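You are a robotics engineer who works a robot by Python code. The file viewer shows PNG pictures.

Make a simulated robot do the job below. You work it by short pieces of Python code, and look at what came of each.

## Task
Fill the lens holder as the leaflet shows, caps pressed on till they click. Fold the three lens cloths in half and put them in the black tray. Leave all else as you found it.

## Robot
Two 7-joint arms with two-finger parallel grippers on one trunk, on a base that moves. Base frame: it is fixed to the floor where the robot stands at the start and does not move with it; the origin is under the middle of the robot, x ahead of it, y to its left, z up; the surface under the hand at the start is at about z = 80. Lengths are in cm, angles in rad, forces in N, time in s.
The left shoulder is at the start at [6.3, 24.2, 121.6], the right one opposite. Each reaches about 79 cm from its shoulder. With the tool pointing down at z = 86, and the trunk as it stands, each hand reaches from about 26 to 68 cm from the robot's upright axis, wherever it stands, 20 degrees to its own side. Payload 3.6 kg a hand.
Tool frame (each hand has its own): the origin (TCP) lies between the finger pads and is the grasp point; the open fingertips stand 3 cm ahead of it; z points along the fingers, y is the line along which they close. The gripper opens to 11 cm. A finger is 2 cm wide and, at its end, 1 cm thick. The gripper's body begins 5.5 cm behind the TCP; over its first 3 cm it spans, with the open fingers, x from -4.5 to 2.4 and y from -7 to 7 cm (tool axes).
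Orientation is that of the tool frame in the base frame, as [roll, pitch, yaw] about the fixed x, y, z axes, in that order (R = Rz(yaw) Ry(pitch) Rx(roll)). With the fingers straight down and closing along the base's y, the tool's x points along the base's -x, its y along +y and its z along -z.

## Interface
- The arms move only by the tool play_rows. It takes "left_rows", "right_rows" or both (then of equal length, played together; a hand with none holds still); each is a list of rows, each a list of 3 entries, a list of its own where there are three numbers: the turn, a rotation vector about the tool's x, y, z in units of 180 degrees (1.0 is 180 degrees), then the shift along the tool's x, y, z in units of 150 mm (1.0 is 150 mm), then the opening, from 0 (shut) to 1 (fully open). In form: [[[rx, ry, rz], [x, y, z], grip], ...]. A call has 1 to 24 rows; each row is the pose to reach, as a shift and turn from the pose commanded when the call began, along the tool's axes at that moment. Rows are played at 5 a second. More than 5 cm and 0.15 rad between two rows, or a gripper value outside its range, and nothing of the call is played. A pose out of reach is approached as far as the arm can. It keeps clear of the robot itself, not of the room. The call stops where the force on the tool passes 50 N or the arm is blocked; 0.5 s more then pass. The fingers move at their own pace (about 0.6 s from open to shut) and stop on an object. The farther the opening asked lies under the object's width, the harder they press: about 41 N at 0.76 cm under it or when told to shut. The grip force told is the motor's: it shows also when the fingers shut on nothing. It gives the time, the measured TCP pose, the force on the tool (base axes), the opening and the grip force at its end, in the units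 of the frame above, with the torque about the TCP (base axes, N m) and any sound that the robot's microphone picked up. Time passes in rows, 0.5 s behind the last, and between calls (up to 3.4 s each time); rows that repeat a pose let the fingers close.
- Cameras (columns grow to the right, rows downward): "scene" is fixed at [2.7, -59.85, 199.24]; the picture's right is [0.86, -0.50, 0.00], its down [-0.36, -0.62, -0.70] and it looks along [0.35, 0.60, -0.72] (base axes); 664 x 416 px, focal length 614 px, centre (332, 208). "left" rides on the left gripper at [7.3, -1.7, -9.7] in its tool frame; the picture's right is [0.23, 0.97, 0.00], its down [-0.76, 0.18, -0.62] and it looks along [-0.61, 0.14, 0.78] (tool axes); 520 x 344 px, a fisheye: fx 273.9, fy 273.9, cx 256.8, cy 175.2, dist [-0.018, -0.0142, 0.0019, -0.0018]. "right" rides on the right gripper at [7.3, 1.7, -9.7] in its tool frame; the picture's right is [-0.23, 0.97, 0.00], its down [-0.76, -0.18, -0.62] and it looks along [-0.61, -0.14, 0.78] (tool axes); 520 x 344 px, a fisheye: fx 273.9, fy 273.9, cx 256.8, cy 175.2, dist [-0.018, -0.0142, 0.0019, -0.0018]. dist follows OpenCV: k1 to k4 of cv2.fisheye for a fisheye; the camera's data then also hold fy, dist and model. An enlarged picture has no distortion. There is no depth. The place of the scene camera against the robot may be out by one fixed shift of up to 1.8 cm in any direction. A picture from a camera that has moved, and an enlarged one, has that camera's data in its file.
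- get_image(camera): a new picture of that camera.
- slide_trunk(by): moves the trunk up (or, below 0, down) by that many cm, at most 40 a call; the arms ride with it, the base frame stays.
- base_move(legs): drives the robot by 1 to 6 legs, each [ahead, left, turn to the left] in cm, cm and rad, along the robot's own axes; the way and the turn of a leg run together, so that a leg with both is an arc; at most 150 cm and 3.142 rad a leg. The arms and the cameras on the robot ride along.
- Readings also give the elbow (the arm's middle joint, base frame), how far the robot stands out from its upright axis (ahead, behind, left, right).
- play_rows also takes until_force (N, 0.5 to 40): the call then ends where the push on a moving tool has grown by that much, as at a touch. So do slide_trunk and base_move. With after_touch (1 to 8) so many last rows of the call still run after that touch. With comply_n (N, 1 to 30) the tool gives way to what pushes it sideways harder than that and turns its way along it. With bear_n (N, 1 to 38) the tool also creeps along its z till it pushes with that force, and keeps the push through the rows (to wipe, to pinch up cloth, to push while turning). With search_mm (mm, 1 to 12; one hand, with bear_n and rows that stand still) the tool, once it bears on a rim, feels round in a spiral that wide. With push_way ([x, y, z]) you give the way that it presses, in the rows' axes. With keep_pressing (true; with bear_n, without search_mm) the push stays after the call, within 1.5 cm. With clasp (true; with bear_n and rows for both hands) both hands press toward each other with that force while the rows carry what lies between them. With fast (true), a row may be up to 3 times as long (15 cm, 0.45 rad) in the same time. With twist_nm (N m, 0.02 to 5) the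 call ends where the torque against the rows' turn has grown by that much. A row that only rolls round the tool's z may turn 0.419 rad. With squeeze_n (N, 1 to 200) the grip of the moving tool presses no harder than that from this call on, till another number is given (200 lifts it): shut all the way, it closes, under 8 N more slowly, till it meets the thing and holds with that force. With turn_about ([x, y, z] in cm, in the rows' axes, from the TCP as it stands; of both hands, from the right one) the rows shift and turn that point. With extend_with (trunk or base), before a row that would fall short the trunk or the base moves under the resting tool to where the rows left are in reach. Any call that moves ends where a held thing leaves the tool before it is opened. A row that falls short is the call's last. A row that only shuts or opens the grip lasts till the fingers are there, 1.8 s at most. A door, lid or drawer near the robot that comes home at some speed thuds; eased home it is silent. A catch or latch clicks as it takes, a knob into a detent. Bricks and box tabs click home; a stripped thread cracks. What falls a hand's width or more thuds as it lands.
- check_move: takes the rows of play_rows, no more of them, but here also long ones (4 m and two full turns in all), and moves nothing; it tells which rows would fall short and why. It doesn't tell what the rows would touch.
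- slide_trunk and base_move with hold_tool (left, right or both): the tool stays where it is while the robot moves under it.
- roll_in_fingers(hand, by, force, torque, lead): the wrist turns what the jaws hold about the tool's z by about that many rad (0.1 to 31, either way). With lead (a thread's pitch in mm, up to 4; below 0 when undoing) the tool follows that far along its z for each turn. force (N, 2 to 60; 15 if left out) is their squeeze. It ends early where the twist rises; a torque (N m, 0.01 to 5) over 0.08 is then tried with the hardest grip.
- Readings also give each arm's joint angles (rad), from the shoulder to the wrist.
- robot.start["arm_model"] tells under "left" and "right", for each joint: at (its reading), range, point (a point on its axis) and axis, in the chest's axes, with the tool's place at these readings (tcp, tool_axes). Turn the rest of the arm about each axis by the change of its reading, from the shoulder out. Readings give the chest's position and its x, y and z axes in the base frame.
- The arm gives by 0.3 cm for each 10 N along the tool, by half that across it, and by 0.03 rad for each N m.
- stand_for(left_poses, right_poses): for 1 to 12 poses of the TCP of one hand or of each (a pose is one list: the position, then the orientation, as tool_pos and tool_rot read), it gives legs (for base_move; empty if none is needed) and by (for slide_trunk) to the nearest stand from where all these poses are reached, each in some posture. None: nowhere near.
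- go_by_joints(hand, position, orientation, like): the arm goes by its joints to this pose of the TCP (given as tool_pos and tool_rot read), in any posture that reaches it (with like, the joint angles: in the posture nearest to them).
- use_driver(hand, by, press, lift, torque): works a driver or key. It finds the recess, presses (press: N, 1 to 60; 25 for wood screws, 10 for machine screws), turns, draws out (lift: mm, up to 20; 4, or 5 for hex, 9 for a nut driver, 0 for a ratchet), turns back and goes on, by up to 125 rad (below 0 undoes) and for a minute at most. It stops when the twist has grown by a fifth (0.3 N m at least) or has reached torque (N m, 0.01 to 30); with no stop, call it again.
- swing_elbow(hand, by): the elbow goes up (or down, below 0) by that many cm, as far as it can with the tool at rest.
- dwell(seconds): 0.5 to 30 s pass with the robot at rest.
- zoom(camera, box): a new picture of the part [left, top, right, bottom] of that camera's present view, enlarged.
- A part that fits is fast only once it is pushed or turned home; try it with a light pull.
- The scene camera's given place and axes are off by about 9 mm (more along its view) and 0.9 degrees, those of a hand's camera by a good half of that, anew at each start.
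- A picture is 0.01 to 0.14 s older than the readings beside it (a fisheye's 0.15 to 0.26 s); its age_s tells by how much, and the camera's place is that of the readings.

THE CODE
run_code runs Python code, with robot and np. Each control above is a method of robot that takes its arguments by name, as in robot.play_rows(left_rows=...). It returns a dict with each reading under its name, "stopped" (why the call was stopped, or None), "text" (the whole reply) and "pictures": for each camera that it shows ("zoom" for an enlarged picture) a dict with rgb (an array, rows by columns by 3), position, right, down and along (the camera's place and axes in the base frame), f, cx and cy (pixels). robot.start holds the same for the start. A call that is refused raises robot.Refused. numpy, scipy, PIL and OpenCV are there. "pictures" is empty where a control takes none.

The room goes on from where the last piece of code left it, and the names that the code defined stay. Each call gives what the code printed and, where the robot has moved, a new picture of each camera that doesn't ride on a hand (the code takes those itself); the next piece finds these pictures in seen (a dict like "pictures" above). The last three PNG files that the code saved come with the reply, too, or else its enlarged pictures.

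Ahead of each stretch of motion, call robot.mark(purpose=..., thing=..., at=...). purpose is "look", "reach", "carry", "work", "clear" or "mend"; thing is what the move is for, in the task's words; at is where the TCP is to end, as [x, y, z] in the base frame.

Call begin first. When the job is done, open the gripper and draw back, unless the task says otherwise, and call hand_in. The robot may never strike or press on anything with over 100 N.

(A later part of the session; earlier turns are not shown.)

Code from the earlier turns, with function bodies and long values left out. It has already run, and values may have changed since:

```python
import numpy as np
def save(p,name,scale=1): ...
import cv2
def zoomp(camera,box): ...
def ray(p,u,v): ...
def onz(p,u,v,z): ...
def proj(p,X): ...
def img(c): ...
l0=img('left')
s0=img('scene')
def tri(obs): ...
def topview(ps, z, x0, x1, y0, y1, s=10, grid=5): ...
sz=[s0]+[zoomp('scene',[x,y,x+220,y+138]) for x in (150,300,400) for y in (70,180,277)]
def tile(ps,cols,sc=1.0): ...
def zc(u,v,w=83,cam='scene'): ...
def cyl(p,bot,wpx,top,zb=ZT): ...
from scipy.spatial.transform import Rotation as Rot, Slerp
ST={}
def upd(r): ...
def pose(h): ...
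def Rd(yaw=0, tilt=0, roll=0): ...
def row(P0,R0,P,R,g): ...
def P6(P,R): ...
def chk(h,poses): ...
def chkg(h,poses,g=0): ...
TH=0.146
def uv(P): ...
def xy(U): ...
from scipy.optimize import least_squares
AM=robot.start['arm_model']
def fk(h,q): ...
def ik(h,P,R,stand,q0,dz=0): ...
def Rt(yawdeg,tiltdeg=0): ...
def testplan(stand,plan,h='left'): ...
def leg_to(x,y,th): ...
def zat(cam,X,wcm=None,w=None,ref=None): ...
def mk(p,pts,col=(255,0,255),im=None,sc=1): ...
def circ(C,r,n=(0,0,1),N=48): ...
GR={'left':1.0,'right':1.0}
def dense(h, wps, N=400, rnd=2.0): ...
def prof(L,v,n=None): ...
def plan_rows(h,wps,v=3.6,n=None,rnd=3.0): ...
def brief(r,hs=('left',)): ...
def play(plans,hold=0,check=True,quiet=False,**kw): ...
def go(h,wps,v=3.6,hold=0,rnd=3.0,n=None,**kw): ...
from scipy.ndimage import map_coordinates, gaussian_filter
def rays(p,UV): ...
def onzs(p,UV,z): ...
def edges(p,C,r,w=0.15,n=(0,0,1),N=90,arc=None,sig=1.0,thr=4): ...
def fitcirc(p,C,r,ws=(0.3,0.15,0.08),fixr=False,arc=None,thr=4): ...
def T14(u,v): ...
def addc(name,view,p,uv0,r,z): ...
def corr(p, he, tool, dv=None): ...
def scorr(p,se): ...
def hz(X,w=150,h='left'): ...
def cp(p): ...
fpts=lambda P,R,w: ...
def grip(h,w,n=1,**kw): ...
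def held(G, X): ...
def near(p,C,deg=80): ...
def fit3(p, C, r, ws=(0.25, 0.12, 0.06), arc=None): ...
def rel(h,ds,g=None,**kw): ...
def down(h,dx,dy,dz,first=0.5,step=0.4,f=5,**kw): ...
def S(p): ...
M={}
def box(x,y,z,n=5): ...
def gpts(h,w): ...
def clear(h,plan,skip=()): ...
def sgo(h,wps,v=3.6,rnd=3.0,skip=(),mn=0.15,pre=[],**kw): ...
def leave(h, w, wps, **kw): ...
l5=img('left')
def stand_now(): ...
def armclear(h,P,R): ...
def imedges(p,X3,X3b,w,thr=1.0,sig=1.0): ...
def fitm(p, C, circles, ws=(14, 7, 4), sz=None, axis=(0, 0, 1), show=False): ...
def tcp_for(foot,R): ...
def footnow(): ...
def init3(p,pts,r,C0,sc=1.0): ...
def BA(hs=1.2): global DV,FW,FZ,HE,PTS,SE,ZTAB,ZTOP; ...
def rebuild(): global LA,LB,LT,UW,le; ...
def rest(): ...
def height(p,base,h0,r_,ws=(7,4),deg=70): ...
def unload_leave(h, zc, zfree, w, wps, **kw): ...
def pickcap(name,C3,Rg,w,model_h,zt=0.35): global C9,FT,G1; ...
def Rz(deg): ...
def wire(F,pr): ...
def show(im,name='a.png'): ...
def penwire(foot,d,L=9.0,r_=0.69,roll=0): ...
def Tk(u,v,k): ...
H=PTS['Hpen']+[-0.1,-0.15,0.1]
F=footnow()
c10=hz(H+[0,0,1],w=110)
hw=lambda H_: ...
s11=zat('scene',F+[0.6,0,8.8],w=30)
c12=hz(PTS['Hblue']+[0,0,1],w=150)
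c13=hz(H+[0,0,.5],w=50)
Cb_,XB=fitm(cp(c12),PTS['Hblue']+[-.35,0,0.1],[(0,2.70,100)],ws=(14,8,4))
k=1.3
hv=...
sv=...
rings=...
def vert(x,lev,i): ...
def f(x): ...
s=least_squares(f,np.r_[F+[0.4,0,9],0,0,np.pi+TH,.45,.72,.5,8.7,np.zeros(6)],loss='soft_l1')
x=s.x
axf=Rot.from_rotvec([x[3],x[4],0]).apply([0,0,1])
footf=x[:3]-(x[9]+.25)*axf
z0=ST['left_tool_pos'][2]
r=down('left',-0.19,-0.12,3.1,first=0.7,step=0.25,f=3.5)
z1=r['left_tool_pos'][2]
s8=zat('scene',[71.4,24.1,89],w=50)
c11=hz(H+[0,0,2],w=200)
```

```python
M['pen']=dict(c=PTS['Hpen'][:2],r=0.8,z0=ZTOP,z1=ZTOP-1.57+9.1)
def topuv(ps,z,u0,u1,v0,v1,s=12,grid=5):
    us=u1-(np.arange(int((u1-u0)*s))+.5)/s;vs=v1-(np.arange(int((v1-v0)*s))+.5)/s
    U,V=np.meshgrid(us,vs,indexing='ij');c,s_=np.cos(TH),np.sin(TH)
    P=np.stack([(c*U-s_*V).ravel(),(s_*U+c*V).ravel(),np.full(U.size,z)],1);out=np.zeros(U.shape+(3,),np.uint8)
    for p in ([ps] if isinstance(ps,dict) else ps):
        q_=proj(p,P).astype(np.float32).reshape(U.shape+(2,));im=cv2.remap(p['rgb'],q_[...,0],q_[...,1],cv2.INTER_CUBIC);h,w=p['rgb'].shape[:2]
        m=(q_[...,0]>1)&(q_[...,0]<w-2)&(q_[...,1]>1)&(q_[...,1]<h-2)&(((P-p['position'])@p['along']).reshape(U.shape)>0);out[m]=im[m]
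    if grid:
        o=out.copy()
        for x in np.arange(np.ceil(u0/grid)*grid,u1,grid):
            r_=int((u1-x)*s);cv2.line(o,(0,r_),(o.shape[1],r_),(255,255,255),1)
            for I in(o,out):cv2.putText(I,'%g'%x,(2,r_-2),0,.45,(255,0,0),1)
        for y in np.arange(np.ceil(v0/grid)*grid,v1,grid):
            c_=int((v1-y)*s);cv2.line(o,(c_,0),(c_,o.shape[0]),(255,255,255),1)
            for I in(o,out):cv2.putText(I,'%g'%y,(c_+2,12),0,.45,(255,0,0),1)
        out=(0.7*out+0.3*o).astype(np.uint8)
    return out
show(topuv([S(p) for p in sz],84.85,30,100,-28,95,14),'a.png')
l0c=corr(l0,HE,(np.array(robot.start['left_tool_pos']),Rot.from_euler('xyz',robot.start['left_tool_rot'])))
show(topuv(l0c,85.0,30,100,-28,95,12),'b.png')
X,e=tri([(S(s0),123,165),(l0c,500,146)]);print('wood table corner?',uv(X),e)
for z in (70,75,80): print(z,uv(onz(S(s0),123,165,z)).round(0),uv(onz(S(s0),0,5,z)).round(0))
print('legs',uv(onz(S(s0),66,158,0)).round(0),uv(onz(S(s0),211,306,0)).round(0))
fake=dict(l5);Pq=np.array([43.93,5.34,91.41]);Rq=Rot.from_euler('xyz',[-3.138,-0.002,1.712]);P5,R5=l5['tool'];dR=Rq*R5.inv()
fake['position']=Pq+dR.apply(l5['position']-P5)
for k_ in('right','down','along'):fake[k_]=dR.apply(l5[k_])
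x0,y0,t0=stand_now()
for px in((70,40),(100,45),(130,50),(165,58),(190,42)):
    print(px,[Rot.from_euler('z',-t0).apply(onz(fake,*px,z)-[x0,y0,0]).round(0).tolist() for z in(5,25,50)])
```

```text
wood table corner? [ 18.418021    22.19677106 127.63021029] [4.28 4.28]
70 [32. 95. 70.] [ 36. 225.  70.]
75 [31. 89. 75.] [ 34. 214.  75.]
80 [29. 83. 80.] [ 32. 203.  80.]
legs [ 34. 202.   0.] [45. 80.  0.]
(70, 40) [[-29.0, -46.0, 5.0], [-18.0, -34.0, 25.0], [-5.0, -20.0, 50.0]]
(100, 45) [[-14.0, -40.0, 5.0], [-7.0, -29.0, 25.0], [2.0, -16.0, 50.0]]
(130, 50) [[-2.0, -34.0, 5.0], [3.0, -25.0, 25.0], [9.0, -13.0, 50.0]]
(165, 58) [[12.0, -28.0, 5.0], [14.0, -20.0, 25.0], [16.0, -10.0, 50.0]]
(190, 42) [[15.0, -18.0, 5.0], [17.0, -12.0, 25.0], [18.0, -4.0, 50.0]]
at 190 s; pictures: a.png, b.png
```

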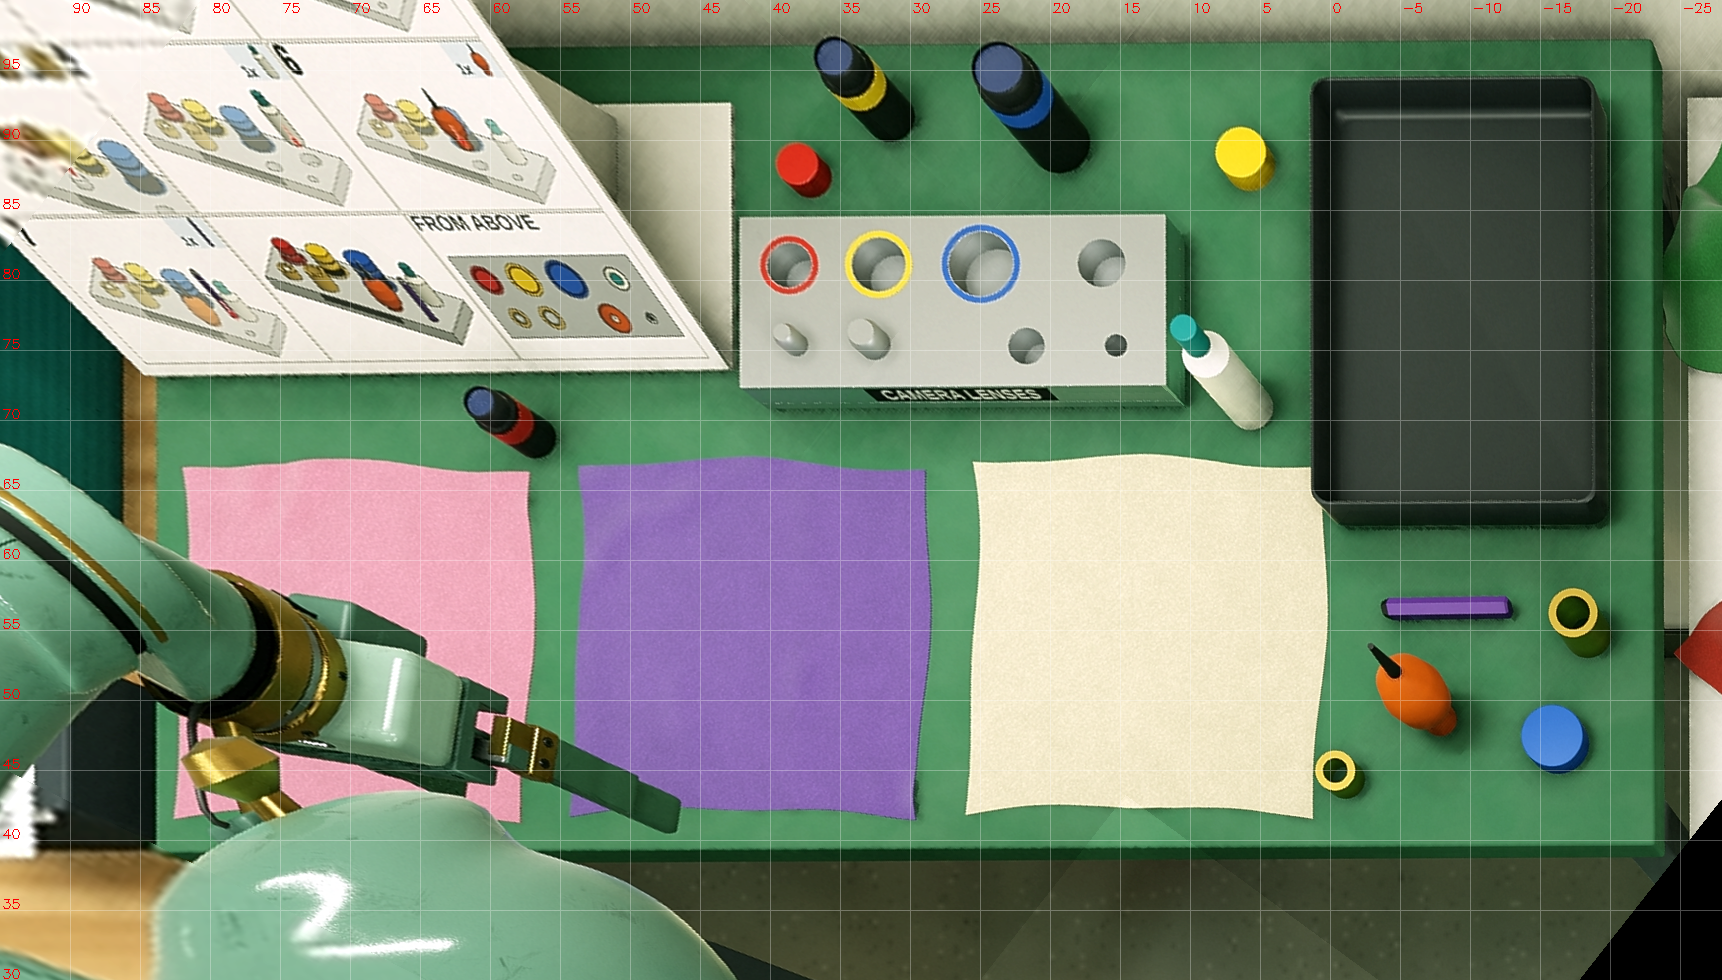

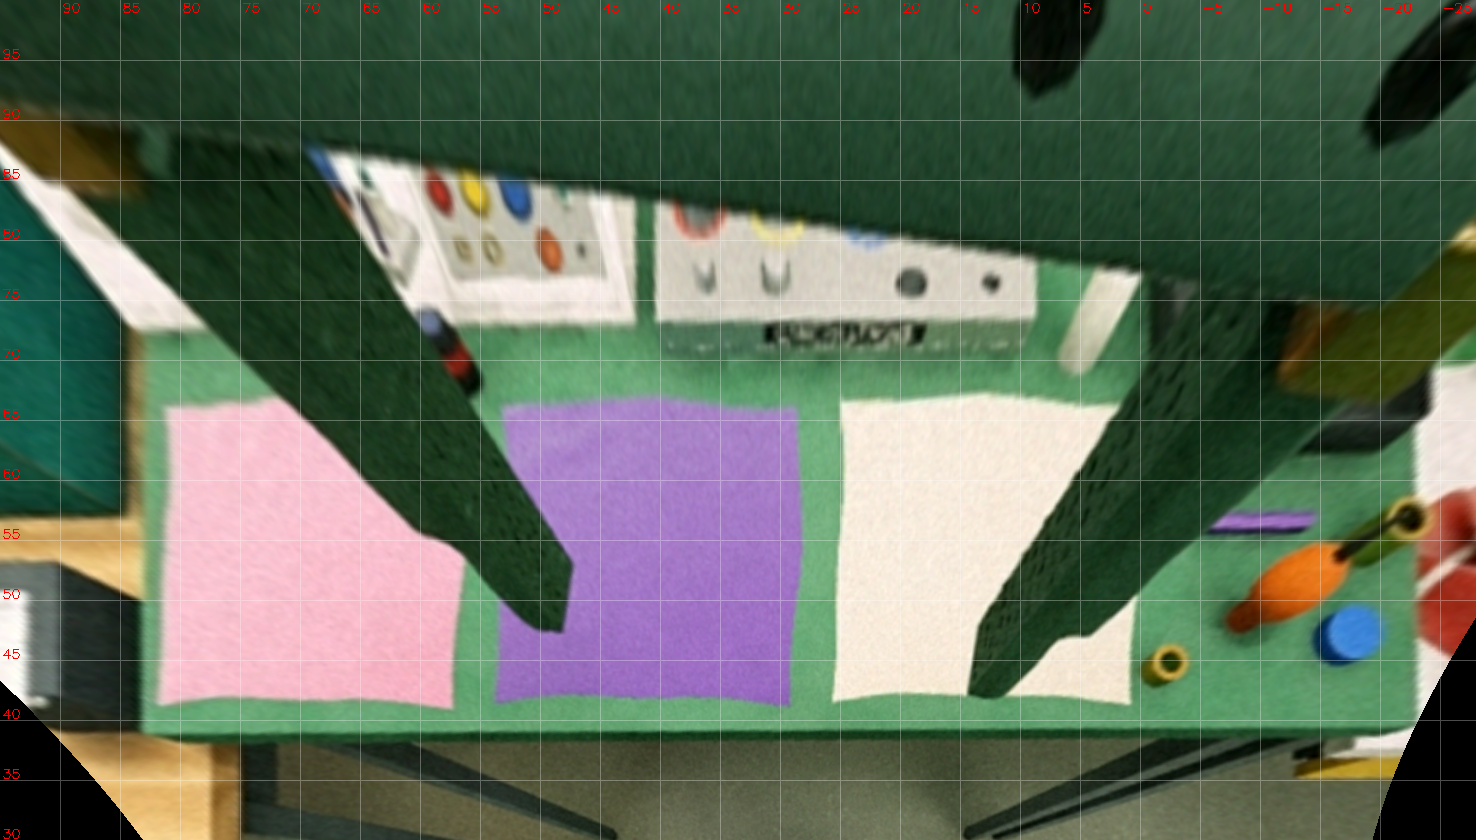

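```python
QL0=np.array([1.2,0.8,-1.2,1.3,1.5,-2.0,-0.5]);QR0=np.array([1.3,0.3,-1.3,1.3,1.7,-1.8,1.3])
def mkstand(u,v,hd): return list(xy([u,v]))+[TH+np.radians(hd)]
def lay_poses(v,z,tl,tr,uc=76.6,half=7.8):
    RL=Rt(180,-tl);RR=Rt(0,tr)
    return (xy([uc+half,v,z])-RL.apply([0,0,FZ]),RL),(xy([uc-half,v,z])-RR.apply([0,0,FZ]),RR)
def margin(h,q):
    lo,hi=np.array(AM[h]['range']).T;return np.minimum(q-lo,hi-q)
for (u0,v0,hd) in [(19.5,6.5,-33),(20,6,-25),(19,3,-25),(21,9,-25),(17,0,-30),(18,2,-30),(21,8,-30),(21,10,-35)]:
  st=mkstand(u0,v0,hd);rl=Rot.from_euler('z',-np.radians(hd)).apply([43.3-u0,-19-v0,0])
  for tl in (15,22):
    out=[]
    for v_,z_ in((-2,97.5),(-15.5,86)):
        (PL,RL),(PR,RR)=lay_poses(v_,z_,tl,tl)
        ql,el,_=ik('left',PL,RL,st,QL0);qr,er,_=ik('right',PR,RR,st,QR0)
        out.append('L e%.1f j4 %.2f j2 %.2f|R e%.1f j4 %.2f j2 %.2f'%(el,ql[3],ql[1],er,qr[3],qr[1]))
    print((u0,v0,hd),'leg',rl[:2].round(0),tl,' || '.join(out))
```

```text
(19.5, 6.5, -33) leg [34. -8.] 15 L e0.0 j4 1.49 j2 0.68|R e0.0 j4 1.13 j2 -0.33 || L e0.0 j4 0.73 j2 0.15|R e0.0 j4 1.15 j2 -0.04
(19.5, 6.5, -33) leg [34. -8.] 22 L e0.0 j4 1.60 j2 0.71|R e0.0 j4 1.29 j2 -0.27 || L e0.0 j4 0.89 j2 0.21|R e0.0 j4 1.30 j2 0.03
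(20, 6, -25) leg [ 32. -13.] 15 L e0.0 j4 1.33 j2 0.45|R e0.0 j4 1.35 j2 -0.14 || L e0.4 j4 0.19 j2 -0.22|R e0.0 j4 1.39 j2 0.17
(20, 6, -25) leg [ 32. -13.] 22 L e0.0 j4 1.45 j2 0.49|R e0.0 j4 1.48 j2 -0.09 || L e0.0 j4 0.55 j2 -0.08|R e0.0 j4 1.51 j2 0.23
(19, 3, -25) leg [ 31. -10.] 15 L e0.0 j4 1.37 j2 0.53|R e0.0 j4 1.22 j2 -0.25 || L e0.0 j4 0.49 j2 -0.04|R e0.0 j4 1.31 j2 0.08
(19, 3, -25) leg [ 31. -10.] 22 L e0.0 j4 1.49 j2 0.57|R e0.0 j4 1.37 j2 -0.19 || L e0.0 j4 0.74 j2 0.06|R e0.0 j4 1.44 j2 0.14
(21, 9, -25) leg [ 32. -16.] 15 L e0.0 j4 1.28 j2 0.37|R e0.0 j4 1.46 j2 -0.03 || L e1.5 j4 0.19 j2 -0.27|R e0.0 j4 1.45 j2 0.26
(21, 9, -25) leg [ 32. -16.] 22 L e0.0 j4 1.40 j2 0.41|R e0.0 j4 1.58 j2 0.01 || L e0.4 j4 0.19 j2 -0.29|R e0.0 j4 1.56 j2 0.32
(17, 0, -30) leg [32. -3.] 15 L e0.0 j4 1.47 j2 0.74|R e2.0 j4 1.05 j2 -0.39 || L e0.0 j4 0.84 j2 0.26|R e0.0 j4 1.00 j2 -0.18
(17, 0, -30) leg [32. -3.] 22 L e0.0 j4 1.59 j2 0.78|R e0.8 j4 1.11 j2 -0.39 || L e0.0 j4 1.00 j2 0.32|R e0.0 j4 1.17 j2 -0.10
(18, 2, -30) leg [32. -6.] 15 L e0.0 j4 1.47 j2 0.70|R e0.5 j4 1.03 j2 -0.39 || L e0.0 j4 0.79 j2 0.20|R e0.0 j4 1.10 j2 -0.10
(18, 2, -30) leg [32. -6.] 22 L e0.0 j4 1.59 j2 0.74|R e0.0 j4 1.17 j2 -0.36 || L e0.0 j4 0.95 j2 0.26|R e0.0 j4 1.25 j2 -0.03
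(21, 8, -30) leg [ 33. -12.] 15 L e0.0 j4 1.44 j2 0.55|R e0.0 j4 1.33 j2 -0.18 || L e0.0 j4 0.53 j2 -0.02|R e0.0 j4 1.33 j2 0.11
(21, 8, -30) leg [ 33. -12.] 22 L e0.0 j4 1.55 j2 0.58|R e0.0 j4 1.47 j2 -0.13 || L e0.0 j4 0.75 j2 0.06|R e0.0 j4 1.45 j2 0.18
(21, 10, -35) leg [ 35. -11.] 15 L e0.0 j4 1.50 j2 0.64|R e0.0 j4 1.24 j2 -0.25 || L e0.0 j4 0.65 j2 0.09|R e0.0 j4 1.19 j2 0.02
(21, 10, -35) leg [ 35. -11.] 22 L e0.0 j4 1.60 j2 0.67|R e0.0 j4 1.39 j2 -0.19 || L e0.0 j4 0.83 j2 0.15|R e0.0 j4 1.33 j2 0.09
at 190 s; pictures: none, as the robot has not moved
```

```python
TL=18;HALF=7.9
def pair(u,v,z,ang=0,half=HALF,tl=TL):
    # fingertip midpoints at height z; crease through (u,v) at ang degrees from the table's depth axis
    d=np.array([np.cos(np.radians(ang)),np.sin(np.radians(ang)),0]);c=np.array([u,v,z]);RL=Rt(180+ang,-tl);RR=Rt(ang,tl)
    return {'left':(xy(c+half*d)-RL.apply([0,0,FZ]),RL),'right':(xy(c-half*d)-RR.apply([0,0,FZ]),RR)}
def rebase(PR,frm,to):
    dR=Rot.from_euler('z',to[2]-frm[2]);return dR.apply(PR[0]-[frm[0],frm[1],0])+[to[0],to[1],0],dR*PR[1]
def chk2(seq,g=0.4):
    rows={h+'_rows':[row(*pose(h),*s[h],g) for s in seq] for h in('left','right')}
    return robot.check_move(**rows)['text']
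TST=mkstand(20.3,8,-30.5)
PST={'cream':mkstand(5,28,-25),'purple':mkstand(4,54,-20),'pink':mkstand(1,64,-3)}
CL={'cream':(54.5,13.2),'purple':(54.4,41.4),'pink':(54.3,69.7)}
cur=stand_now()
def emu(pr,st): return {h:rebase(pr[h],st,cur) for h in pr}
P,R=pose('left')
ret={'left':(P+R.apply([0,0,-5]),R),'right':(xy([50,-35,108]),Rt(-15,5))}
for n in PST:
    seq=[ret,emu(pair(*CL[n],99),PST[n]),emu(pair(*CL[n],85.3),PST[n]),emu(pair(*CL[n],101),PST[n]),emu(pair(76.6,-2,100),TST),emu(pair(76.6,-3,97),TST),emu(pair(76.6,-15.5,86),TST),emu(pair(76.6,-15.5,94),TST)]
    print(n,chk2(seq)[:420])
    for h,q0 in(('left',QL0),('right',QR0)):
        qq,e,pts=ik(h,*pair(*CL[n],85.3)[h],PST[n],q0);print('   ',h,round(e,2),qq.round(2),uv(pts[3]).round(0))
    print('   after the drive the cloth hangs at',uv((rebase(pair(*CL[n],101)['left'],PST[n],TST)[0]+rebase(pair(*CL[n],101)['right'],PST[n],TST)[0])/2).round(1))
```

```text
cream every row is in reach
    left 0.0 [ 1.21  0.29 -1.32  1.32  1.36 -1.81 -1.15] [ 49.  41. 108.]
    right 0.0 [ 1.14  0.19 -1.47  1.73  1.32 -1.79  1.61] [ 23. -11. 105.]
   after the drive the cloth hangs at [ 67.3 -11.4 103.7]
purple every row is in reach
    left 0.0 [ 1.23  0.22 -1.33  1.23  1.34 -1.76 -1.25] [ 46.  69. 108.]
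    right 0.0 [ 1.14  0.22 -1.46  1.75  1.32 -1.82  1.71] [ 25.  16. 105.]
   after the drive the cloth hangs at [ 66.7 -13.4 103.7]
pink every row is in reach
    left 0.0 [ 1.23  0.26 -1.31  1.21  1.33 -1.61 -1.67] [ 37.  92. 109.]
    right 0.0 [ 1.18 -0.01 -1.5   1.51  1.35 -1.9   2.05] [ 33.  41. 106.]
   after the drive the cloth hangs at [ 69.4 -11.2 103.7]
at 190 s; pictures: scene
```

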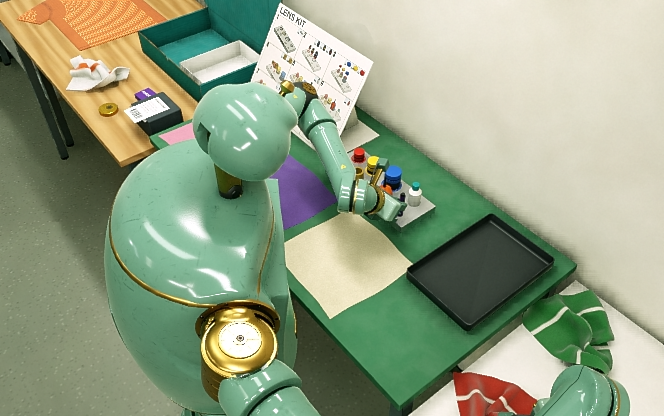

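```python
def plan2(wL,wR,v=3.6,rnd=3.0):
    n=max(len(plan_rows('left',wL,v,None,rnd)),len(plan_rows('right',wR,v,None,rnd)))
    return {'left':plan_rows('left',wL,v,n,rnd),'right':plan_rows('right',wR,v,n,rnd)}
pre=emu(pair(*CL['cream'],98.0),PST['cream']);print({h:uv(pre[h][0]).round(1) for h in pre})
OPEN=5.0
P,R=pose('left');GR['left']=3.0/11
wL=[(P+R.apply([0,0,-4.5]),R,3.0),(xy([69,2,99.5]),Rt(-178,-38),4.0),(*pre['left'],OPEN)]
wR=[(*pre['right'],OPEN)]
pl=plan2(wL,wR,v=3.4)
fine=plan2(wL,wR,v=1.0);assert clear('left',fine['left'])>0.2;clear('right',fine['right'])
Pr,Rr=pose('right')
pl={'left':[(P,R,3.0/11)]*3+pl['left'],'right':[(Pr,Rr,1.0)]*3+pl['right']}
robot.mark(purpose='clear',thing='pen',at=pre['left'][0].round(1).tolist())
r=play(pl,squeeze_n=200)
s9=zat('scene',[73,33,89],w=130);show(cv2.resize(s9['rgb'],None,fx=1.6,fy=1.6))
```

```text
{'left': array([ 73.8, -12.6, 100.7]), 'right': array([ 58.1, -11. , 100.7])}
clear {'pen': (0.49, 'fing', 0), 'blower': (1.79, 'fing', 0)}
clear {}
left t 194.7 pos [74.94, -1.59, 100.6] rot [3.138, -0.311, 0.052] F [0.0, 0.4, 0.1] M [-0.06, 0.01, -0.01] w 4.98 gf 0.1 elb [62.19, 25.69, 112.9] q [1.363, 0.316, -1.173, 1.456, 1.681, -2.204, -0.956]
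right t 194.7 pos [59.06, -2.35, 100.72] rot [-3.14, 0.312, -3.089] F [0.2, -0.1, 0.4] M [0.01, 0.05, 0.0] w 4.9 gf 0.0 elb [41.2, -28.51, 114.0] q [1.426, 0.176, -1.393, 1.847, 1.73, -2.012, 1.817]
  >> left joints allow a turn about the tool's z of: [1.92, -4.014]
  >> right joints allow a turn about the tool's z of: [1.222, -4.887]
  >> stops so far: 1, the hardest at 52 N
  chest [21.53, 8.52, 121.85] stopped None
at 195 s; pictures: scene, a.png
```

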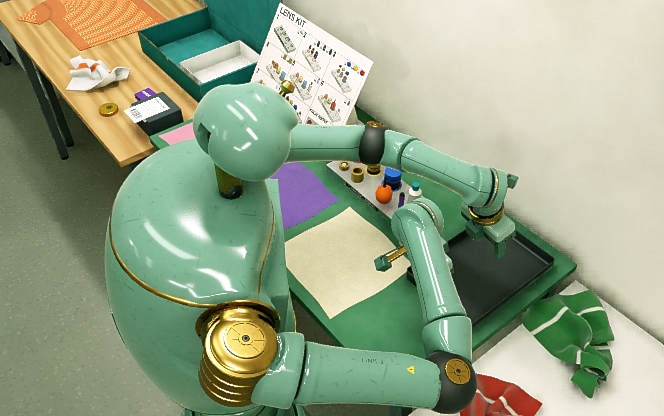

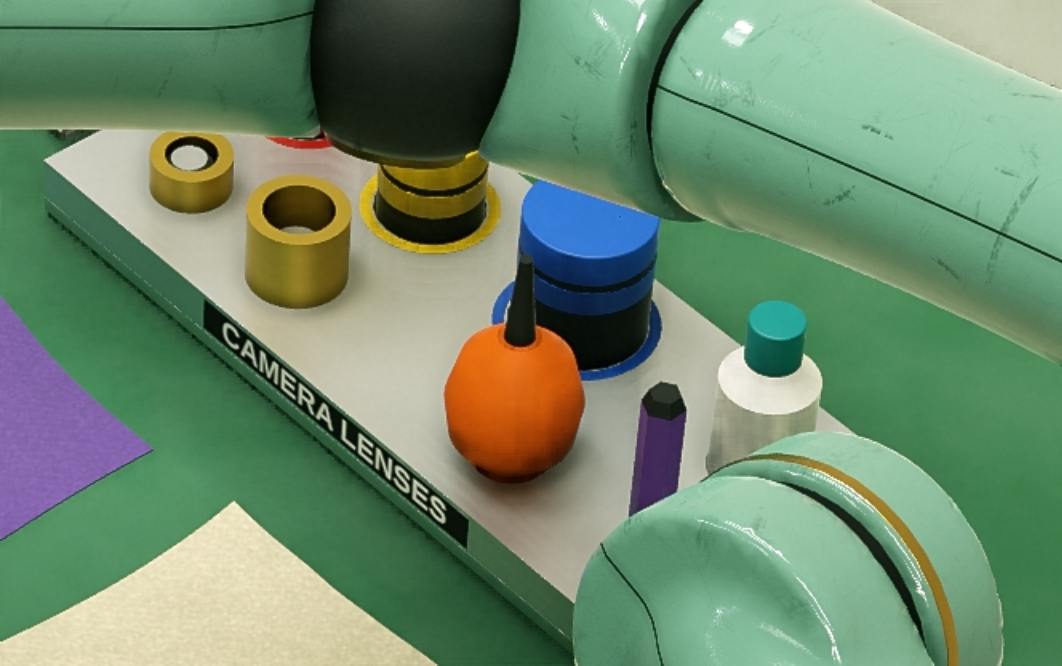

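```python
def hi(h):
    p=img(h);p['tool']=pose(h);return p
tray0=hi('left')
robot.mark(purpose='reach',thing='cream lens cloth',at=pair(*CL['cream'],85.3)['left'][0].round(1).tolist())
r=upd(robot.base_move(legs=[leg_to(*PST['cream'])]));brief(r,('left','right'));print(r['robot x, y, heading'],PST['cream']);rest()
la=hi('left');ra=hi('right')
show(tile([topuv(cp(la),85.1,35,85,-12,38,15),topuv(ra,84.9,35,85,-12,38,15),cv2.resize(la['rgb'],None,fx=1.44,fy=1.44),cv2.resize(ra['rgb'],None,fx=1.44,fy=1.44)],2))
```

```text
left t 196.9 pos [59.05, 21.54, 100.6] rot [3.14, -0.311, 0.143] F [-0.3, 0.3, -0.2] M [-0.04, -0.04, -0.01] w 4.98 gf 0.0 elb [43.8, 47.51, 112.91] q [1.365, 0.312, -1.175, 1.45, 1.684, -2.206, -0.958]
right t 196.9 pos [43.25, 19.34, 100.69] rot [-3.14, 0.312, -2.999] F [0.1, 0.0, 0.4] M [0.01, 0.05, 0.0] w 4.9 gf 0.0 elb [27.92, -8.41, 113.91] q [1.424, 0.178, -1.393, 1.848, 1.728, -2.011, 1.815]
  >> stops so far: 1, the hardest at 52 N
  chest [4.91, 26.78, 121.84] stopped None
[0.7, 28.11, -0.294] [np.float64(0.8733124238216483), np.float64(28.429515040014287), np.float64(-0.2903323129985824)]
at 197 s; pictures: scene, a.png
```

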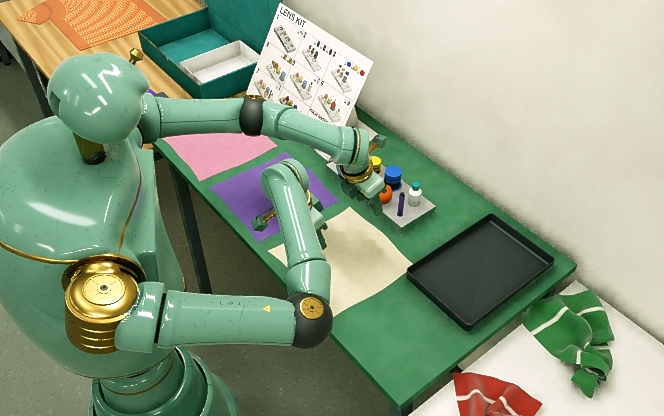

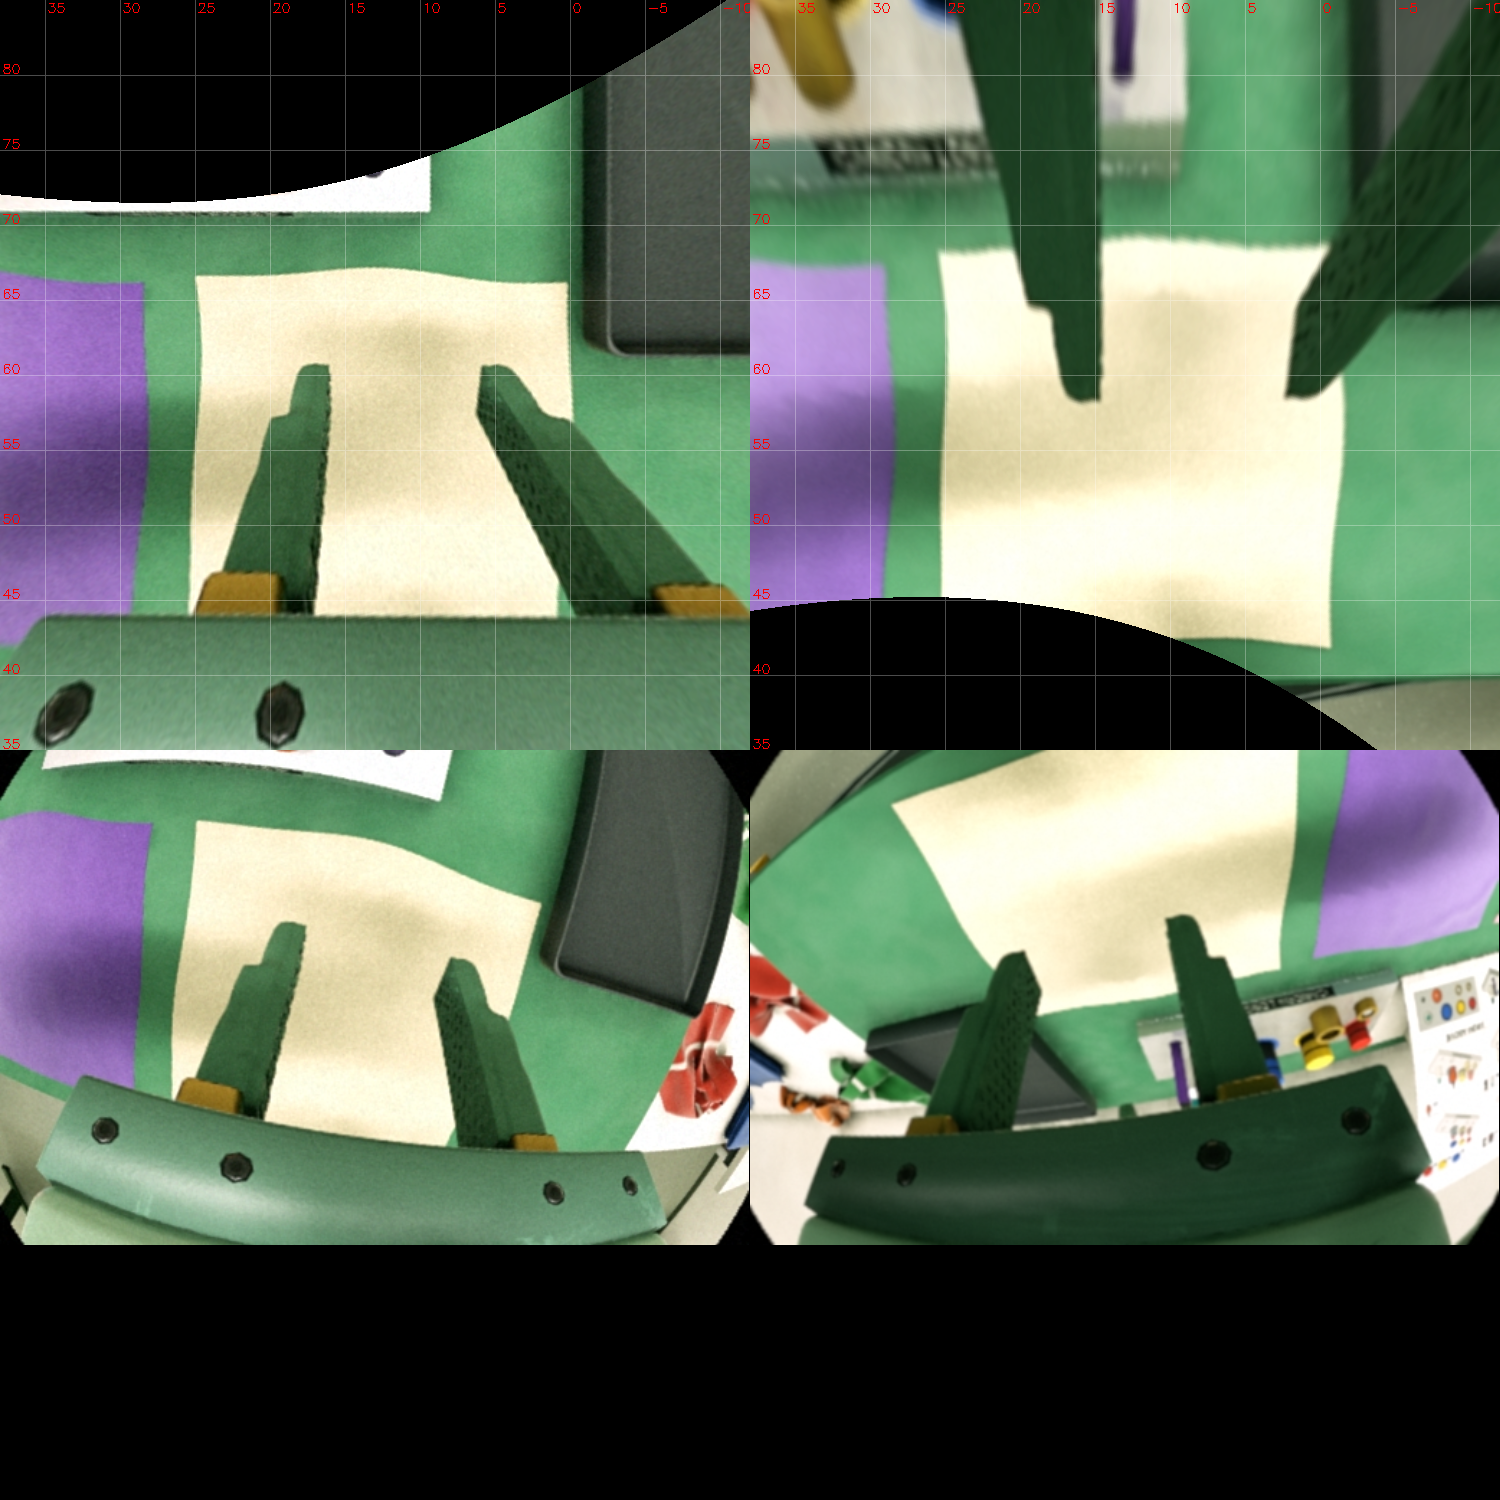

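```python
P,R=pose('right');fr=hz(P+R.apply([0,0,2.5]),w=200,h='right');w_=ST['right_grip_width']
HER=np.array([0,0,1.1,0,0,0.])
show(mk(corr(fr,HER,fr['tool']),fpts(P,R,w_),(255,0,255),sc=2))
def cpr(p): return corr(p,HER,p['tool'])
def edge_v(p,u,v0,z,w=2.5):
    vs=np.linspace(v0-w,v0+w,101);acc=0
    for du in(-.5,0,.5):
        q_=proj(p,np.array([xy([u+du,v,z]) for v in vs]));im=p['rgb'].astype(float)
        acc=acc+np.stack([map_coordinates(im[...,k],[q_[:,1],q_[:,0]],order=1) for k in range(3)],1)
    g=np.linalg.norm(np.gradient(gaussian_filter(acc,(2,0)),axis=0),axis=1);return vs[np.argmax(g)]
def mid(p,u,vc,z=85.1):
    a,b=edge_v(p,u,vc+12.4,z,1.8),edge_v(p,u,vc-12.4,z,1.8);print('u',u,'edges %.2f %.2f width %.2f mid %.2f'%(a,b,a-b,(a+b)/2));return (a+b)/2
for u in(64,62.3,60,47.5):mid(cp(la),u,12.7)
for u in(46.5,48,52):mid(cpr(ra),u,12.7)
```

```text
u 64 edges 24.67 0.16 width 24.51 mid 12.41
u 62.3 edges 24.56 0.08 width 24.48 mid 12.32
u 60 edges 24.60 -0.02 width 24.62 mid 12.29
u 47.5 edges 25.32 1.20 width 24.12 mid 13.26
u 46.5 edges 24.63 0.12 width 24.51 mid 12.38
u 48 edges 24.63 0.01 width 24.62 mid 12.32
u 52 edges 24.67 -0.46 width 25.12 mid 12.11
at 197 s; pictures: a.png
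```

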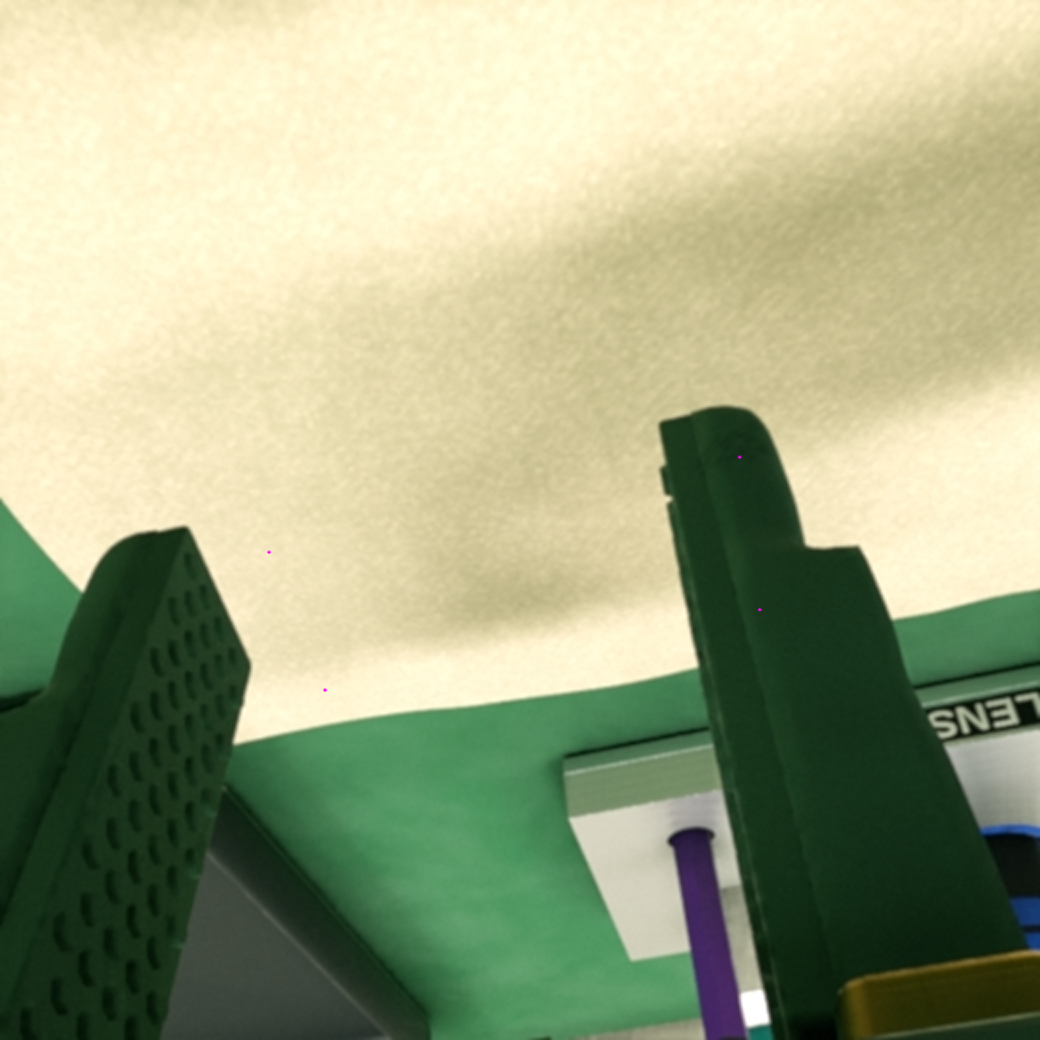

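```python
ob=[((187,527),1,-1),((251,665),-1,-1),((659,423),1,1)]
def f(x):
    c=corr(fr,x,fr['tool'])
    return np.r_[np.concatenate([(proj(c,P+R.apply([sx*FW,sy*(w_/2+.05),FZ]))[0]-Tk(*q_,2))/1.5 for q_,sx,sy in ob]),x[:3]/.8,x[3:]/.007]
s=least_squares(f,HER);HER=s.x;print(HER.round(3),s.fun.round(1))
for u in(46.5,48,52,56):mid(cpr(ra),u,12.9,85.0)
print('front right corner by right cam',uv(onz(cpr(ra),*Tk(892-750,804-750,1.44),85.0)),'back left',uv(onz(cpr(ra),*Tk(1280-750,968-750,1.44),85.0)))
print('back corners by left cam',uv(onz(cp(la),*Tk(197,821-750,1.44),85.1)),uv(onz(cp(la),*Tk(541,903-750,1.44),85.1)))
```

```text
[-0.379  0.751  0.827 -0.003  0.     0.005] [ 0.2 -0.5 -0.3 -0.2  0.1  0.6 -0.5  0.9  1.  -0.5  0.   0.7]
u 46.5 edges 25.70 0.68 width 25.02 mid 13.19
u 48 edges 25.70 0.57 width 25.12 mid 13.13
u 52 edges 25.73 0.14 width 25.59 mid 12.94
u 56 edges 25.55 -0.22 width 25.77 mid 12.67
front right corner by right cam [42.14245339  0.77103549 85.        ] back left [67.65930745 25.81900962 85.        ]
back corners by left cam [66.53692897 24.90352612 85.1       ] [66.15950258  0.17091415 85.1       ]
at 197 s; pictures: none, as the robot has not moved
```

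```python
def hand_pose(h,u,v,z,ang=0):
    R=Rt(180+ang,-TL) if h=='left' else Rt(ang,TL)
    return xy([u,v,z])-R.apply([0,0,FZ]),R
GP={'left':(62.1,12.35),'right':(46.3,13.15)}
pl=plan2([(*hand_pose('left',*GP['left'],89),OPEN),(*hand_pose('left',*GP['left'],86.2),OPEN)],[(*hand_pose('right',*GP['right'],89),OPEN),(*hand_pose('right',*GP['right'],86.2),OPEN)],v=2.6)
r=play(pl)
def still(n,g): return [[[0,0,0],[0,0,0],g]]*n
r=upd(robot.play_rows(left_rows=still(5,OPEN/11),right_rows=still(5,OPEN/11),bear_n=7));brief(r,('left','right'))
la=hi('left');ra=hi('right')
show(tile([cv2.resize(la['rgb'],None,fx=1.6,fy=1.6),cv2.resize(ra['rgb'],None,fx=1.6,fy=1.6)],2))
```

```text
left t 199.4 pos [58.77, 21.17, 88.86] rot [-3.138, -0.312, 0.141] F [-0.4, 0.3, -0.3] M [-0.04, -0.06, 0.0] w 4.98 gf 0.0 elb [41.51, 46.91, 107.13] q [1.168, 0.272, -1.223, 1.328, 1.342, -1.902, -1.145]
right t 199.4 pos [43.07, 19.64, 88.92] rot [3.142, 0.314, -2.999] F [0.1, 0.0, 0.4] M [-0.01, 0.04, 0.0] w 4.9 gf 0.0 elb [25.12, -7.5, 106.5] q [1.176, 0.178, -1.487, 1.738, 1.354, -1.799, 1.646]
  >> left joints allow a turn about the tool's z of: [1.745, -4.712]
  >> right joints allow a turn about the tool's z of: [1.396, -4.712]
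  >> stops so far: 1, the hardest at 52 N
  chest [4.93, 26.73, 121.84] stopped None
left t 200.5 pos [58.93, 21.19, 88.29] rot [3.14, -0.312, 0.14] F [-4.7, 2.3, 8.3] M [-0.14, 0.06, -0.1] w 4.92 gf 0.0 elb [41.3, 46.8, 106.91] q [1.161, 0.267, -1.223, 1.304, 1.319, -1.869, -1.175]
right t 200.5 pos [43.18, 19.61, 88.53] rot [-3.14, 0.316, -2.997] F [1.6, -1.5, 5.4] M [0.02, 0.01, -0.01] w 4.9 gf 0.1 elb [25.01, -7.3, 106.3] q [1.169, 0.175, -1.489, 1.723, 1.339, -1.785, 1.63]
  >> left joints allow a turn about the tool's z of: [1.745, -4.712]
  >> right joints allow a turn about the tool's z of: [1.745, -4.712]
  >> stops so far: 1, the hardest at 52 N
  chest [4.77, 26.75, 121.88] stopped None
at 201 s; pictures: scene, a.png
```

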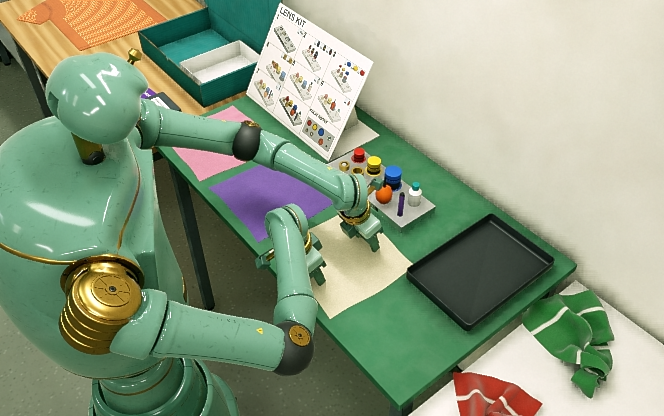

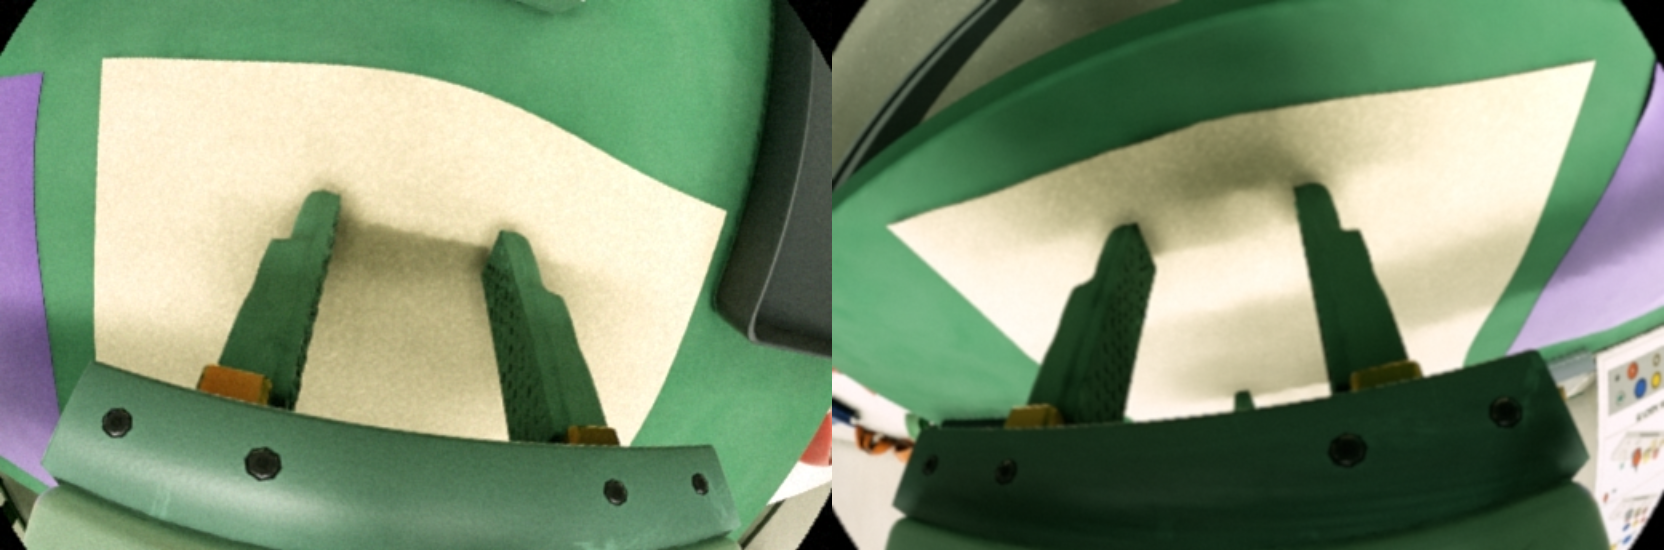

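```python
robot.mark(purpose='work',thing='cream lens cloth',at=ST['left_tool_pos'])
def pinch():
    rows=still(1,OPEN/11)+[[[0,0,0],[0,0,0],float(w/11)] for w in np.linspace(OPEN,0,12)[1:]]+still(2,0)
    r=upd(robot.play_rows(left_rows=rows,right_rows=rows,bear_n=7));GR['left']=GR['right']=0;brief(r,('left','right'));return r
r=pinch()
def both(sc=1.6):
    global la,ra
    la=hi('left');ra=hi('right');return tile([cv2.resize(la['rgb'],None,fx=sc,fy=sc),cv2.resize(ra['rgb'],None,fx=sc,fy=sc)],2)
show(both());show(cv2.resize(zat('scene',xy([54,13,87]),w=200)['rgb'],None,fx=1.5,fy=1.5),'b.png')
```

```text
left t 205.8 pos [58.95, 21.12, 88.26] rot [3.14, -0.314, 0.147] F [-1.9, -0.1, 7.7] M [-0.01, 0.02, 0.01] w 0.19 gf 41.4 elb [41.3, 46.7, 106.9] q [1.161, 0.265, -1.225, 1.306, 1.318, -1.871, -1.166]
right t 205.8 pos [43.21, 19.64, 88.53] rot [-3.14, 0.319, -2.998] F [1.2, -0.6, 5.5] M [-0.01, 0.06, -0.01] w 0.84 gf 39.3 elb [25.01, -7.3, 106.3] q [1.169, 0.175, -1.489, 1.726, 1.333, -1.785, 1.634]
  >> left joints allow a turn about the tool's z of: [1.745, -4.712]
  >> right joints allow a turn about the tool's z of: [1.745, -4.712]
  >> stops so far: 1, the hardest at 52 N
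  chest [4.82, 26.73, 121.86] stopped None
at 206 s; pictures: scene, a.png, b.png
```

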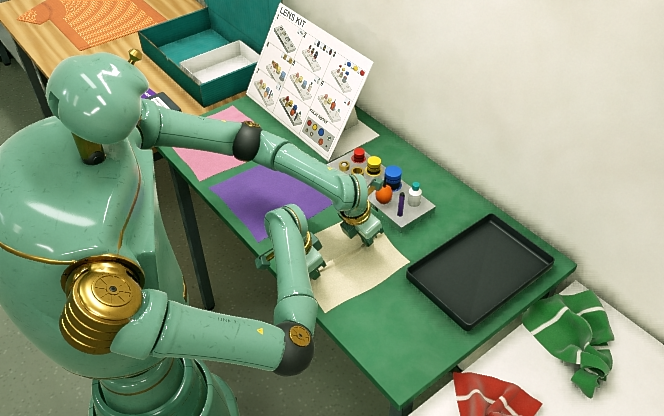

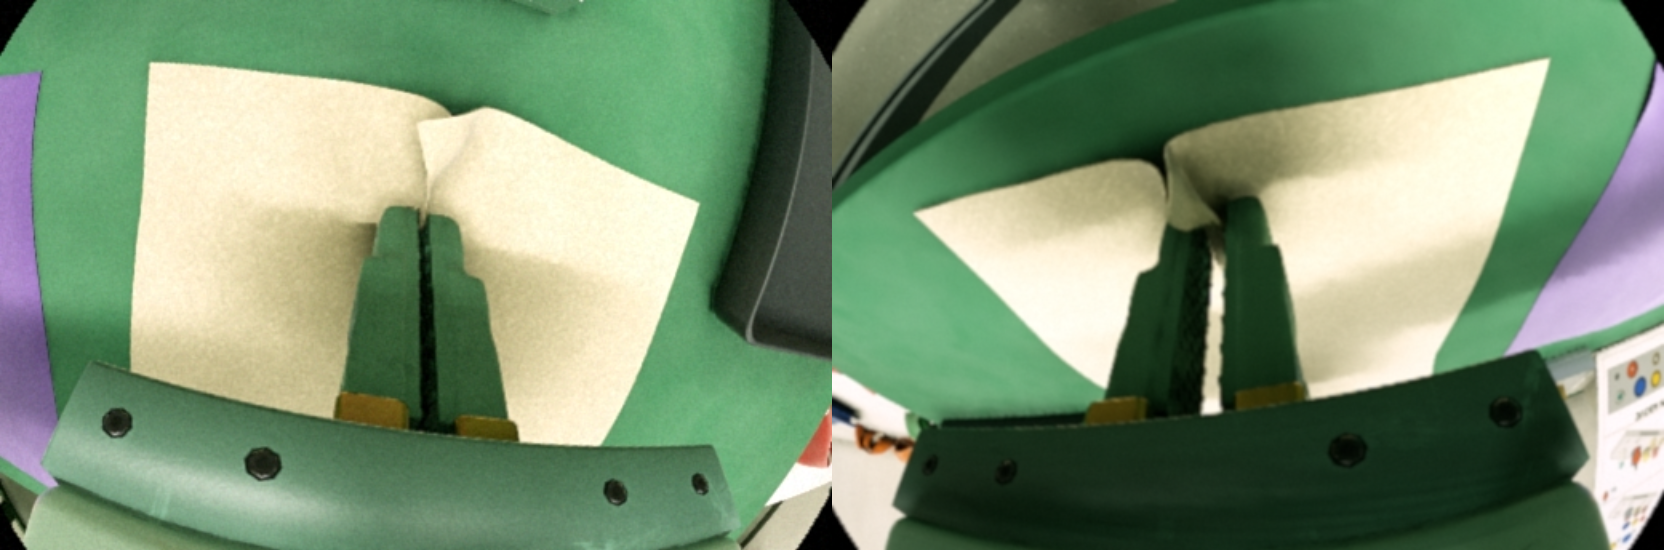

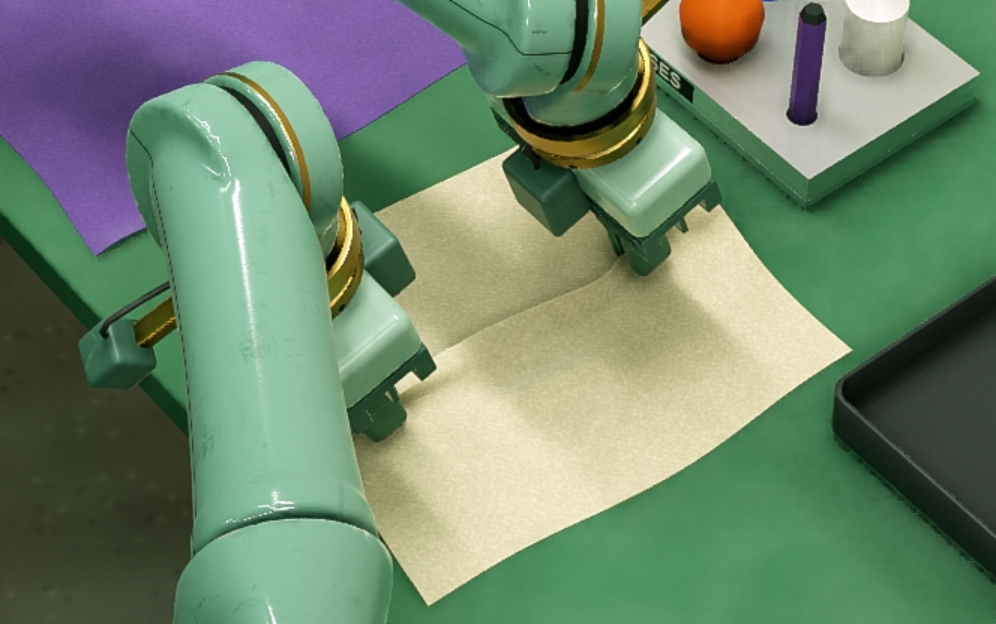

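```python
def shift2(ds,v=2.0,rnd=2.0,**kw):
    w={h:[(pose(h)[0]+xy(d),pose(h)[1]) for d in ds] for h in('left','right')}
    return play(plan2(w['left'],w['right'],v=v,rnd=rnd),**kw)
robot.mark(purpose='work',thing='cream lens cloth',at=(np.array(ST['left_tool_pos'])+[0,0,16.5]).round(1).tolist())
r=shift2([[0,0,16.5]],v=1.8);rest()
show(both());show(cv2.resize(zat('scene',xy([54,13,95]),w=200)['rgb'],None,fx=1.5,fy=1.5),'b.png')
```

```text
left t 208.4 pos [59.08, 21.16, 104.48] rot [-3.136, -0.316, 0.145] F [-0.4, 0.3, -0.2] M [-0.07, -0.03, -0.01] w 0.17 gf 41.4 elb [44.41, 46.9, 115.5] q [1.454, 0.3, -1.182, 1.442, 1.803, -2.29, -0.892]
right t 208.4 pos [43.34, 19.64, 104.76] rot [-3.136, 0.316, -2.999] F [0.4, 0.1, 0.1] M [-0.01, 0.03, -0.02] w 0.82 gf 38.9 elb [28.71, -8.09, 117.3] q [1.534, 0.162, -1.374, 1.845, 1.854, -2.047, 1.861]
  >> left joints allow a turn about the tool's z of: [2.269, -4.014]
  >> right joints allow a turn about the tool's z of: [1.222, -5.061]
  >> stops so far: 1, the hardest at 52 N
  chest [4.93, 26.72, 121.83] stopped None
at 210 s; pictures: scene, a.png, b.png
```

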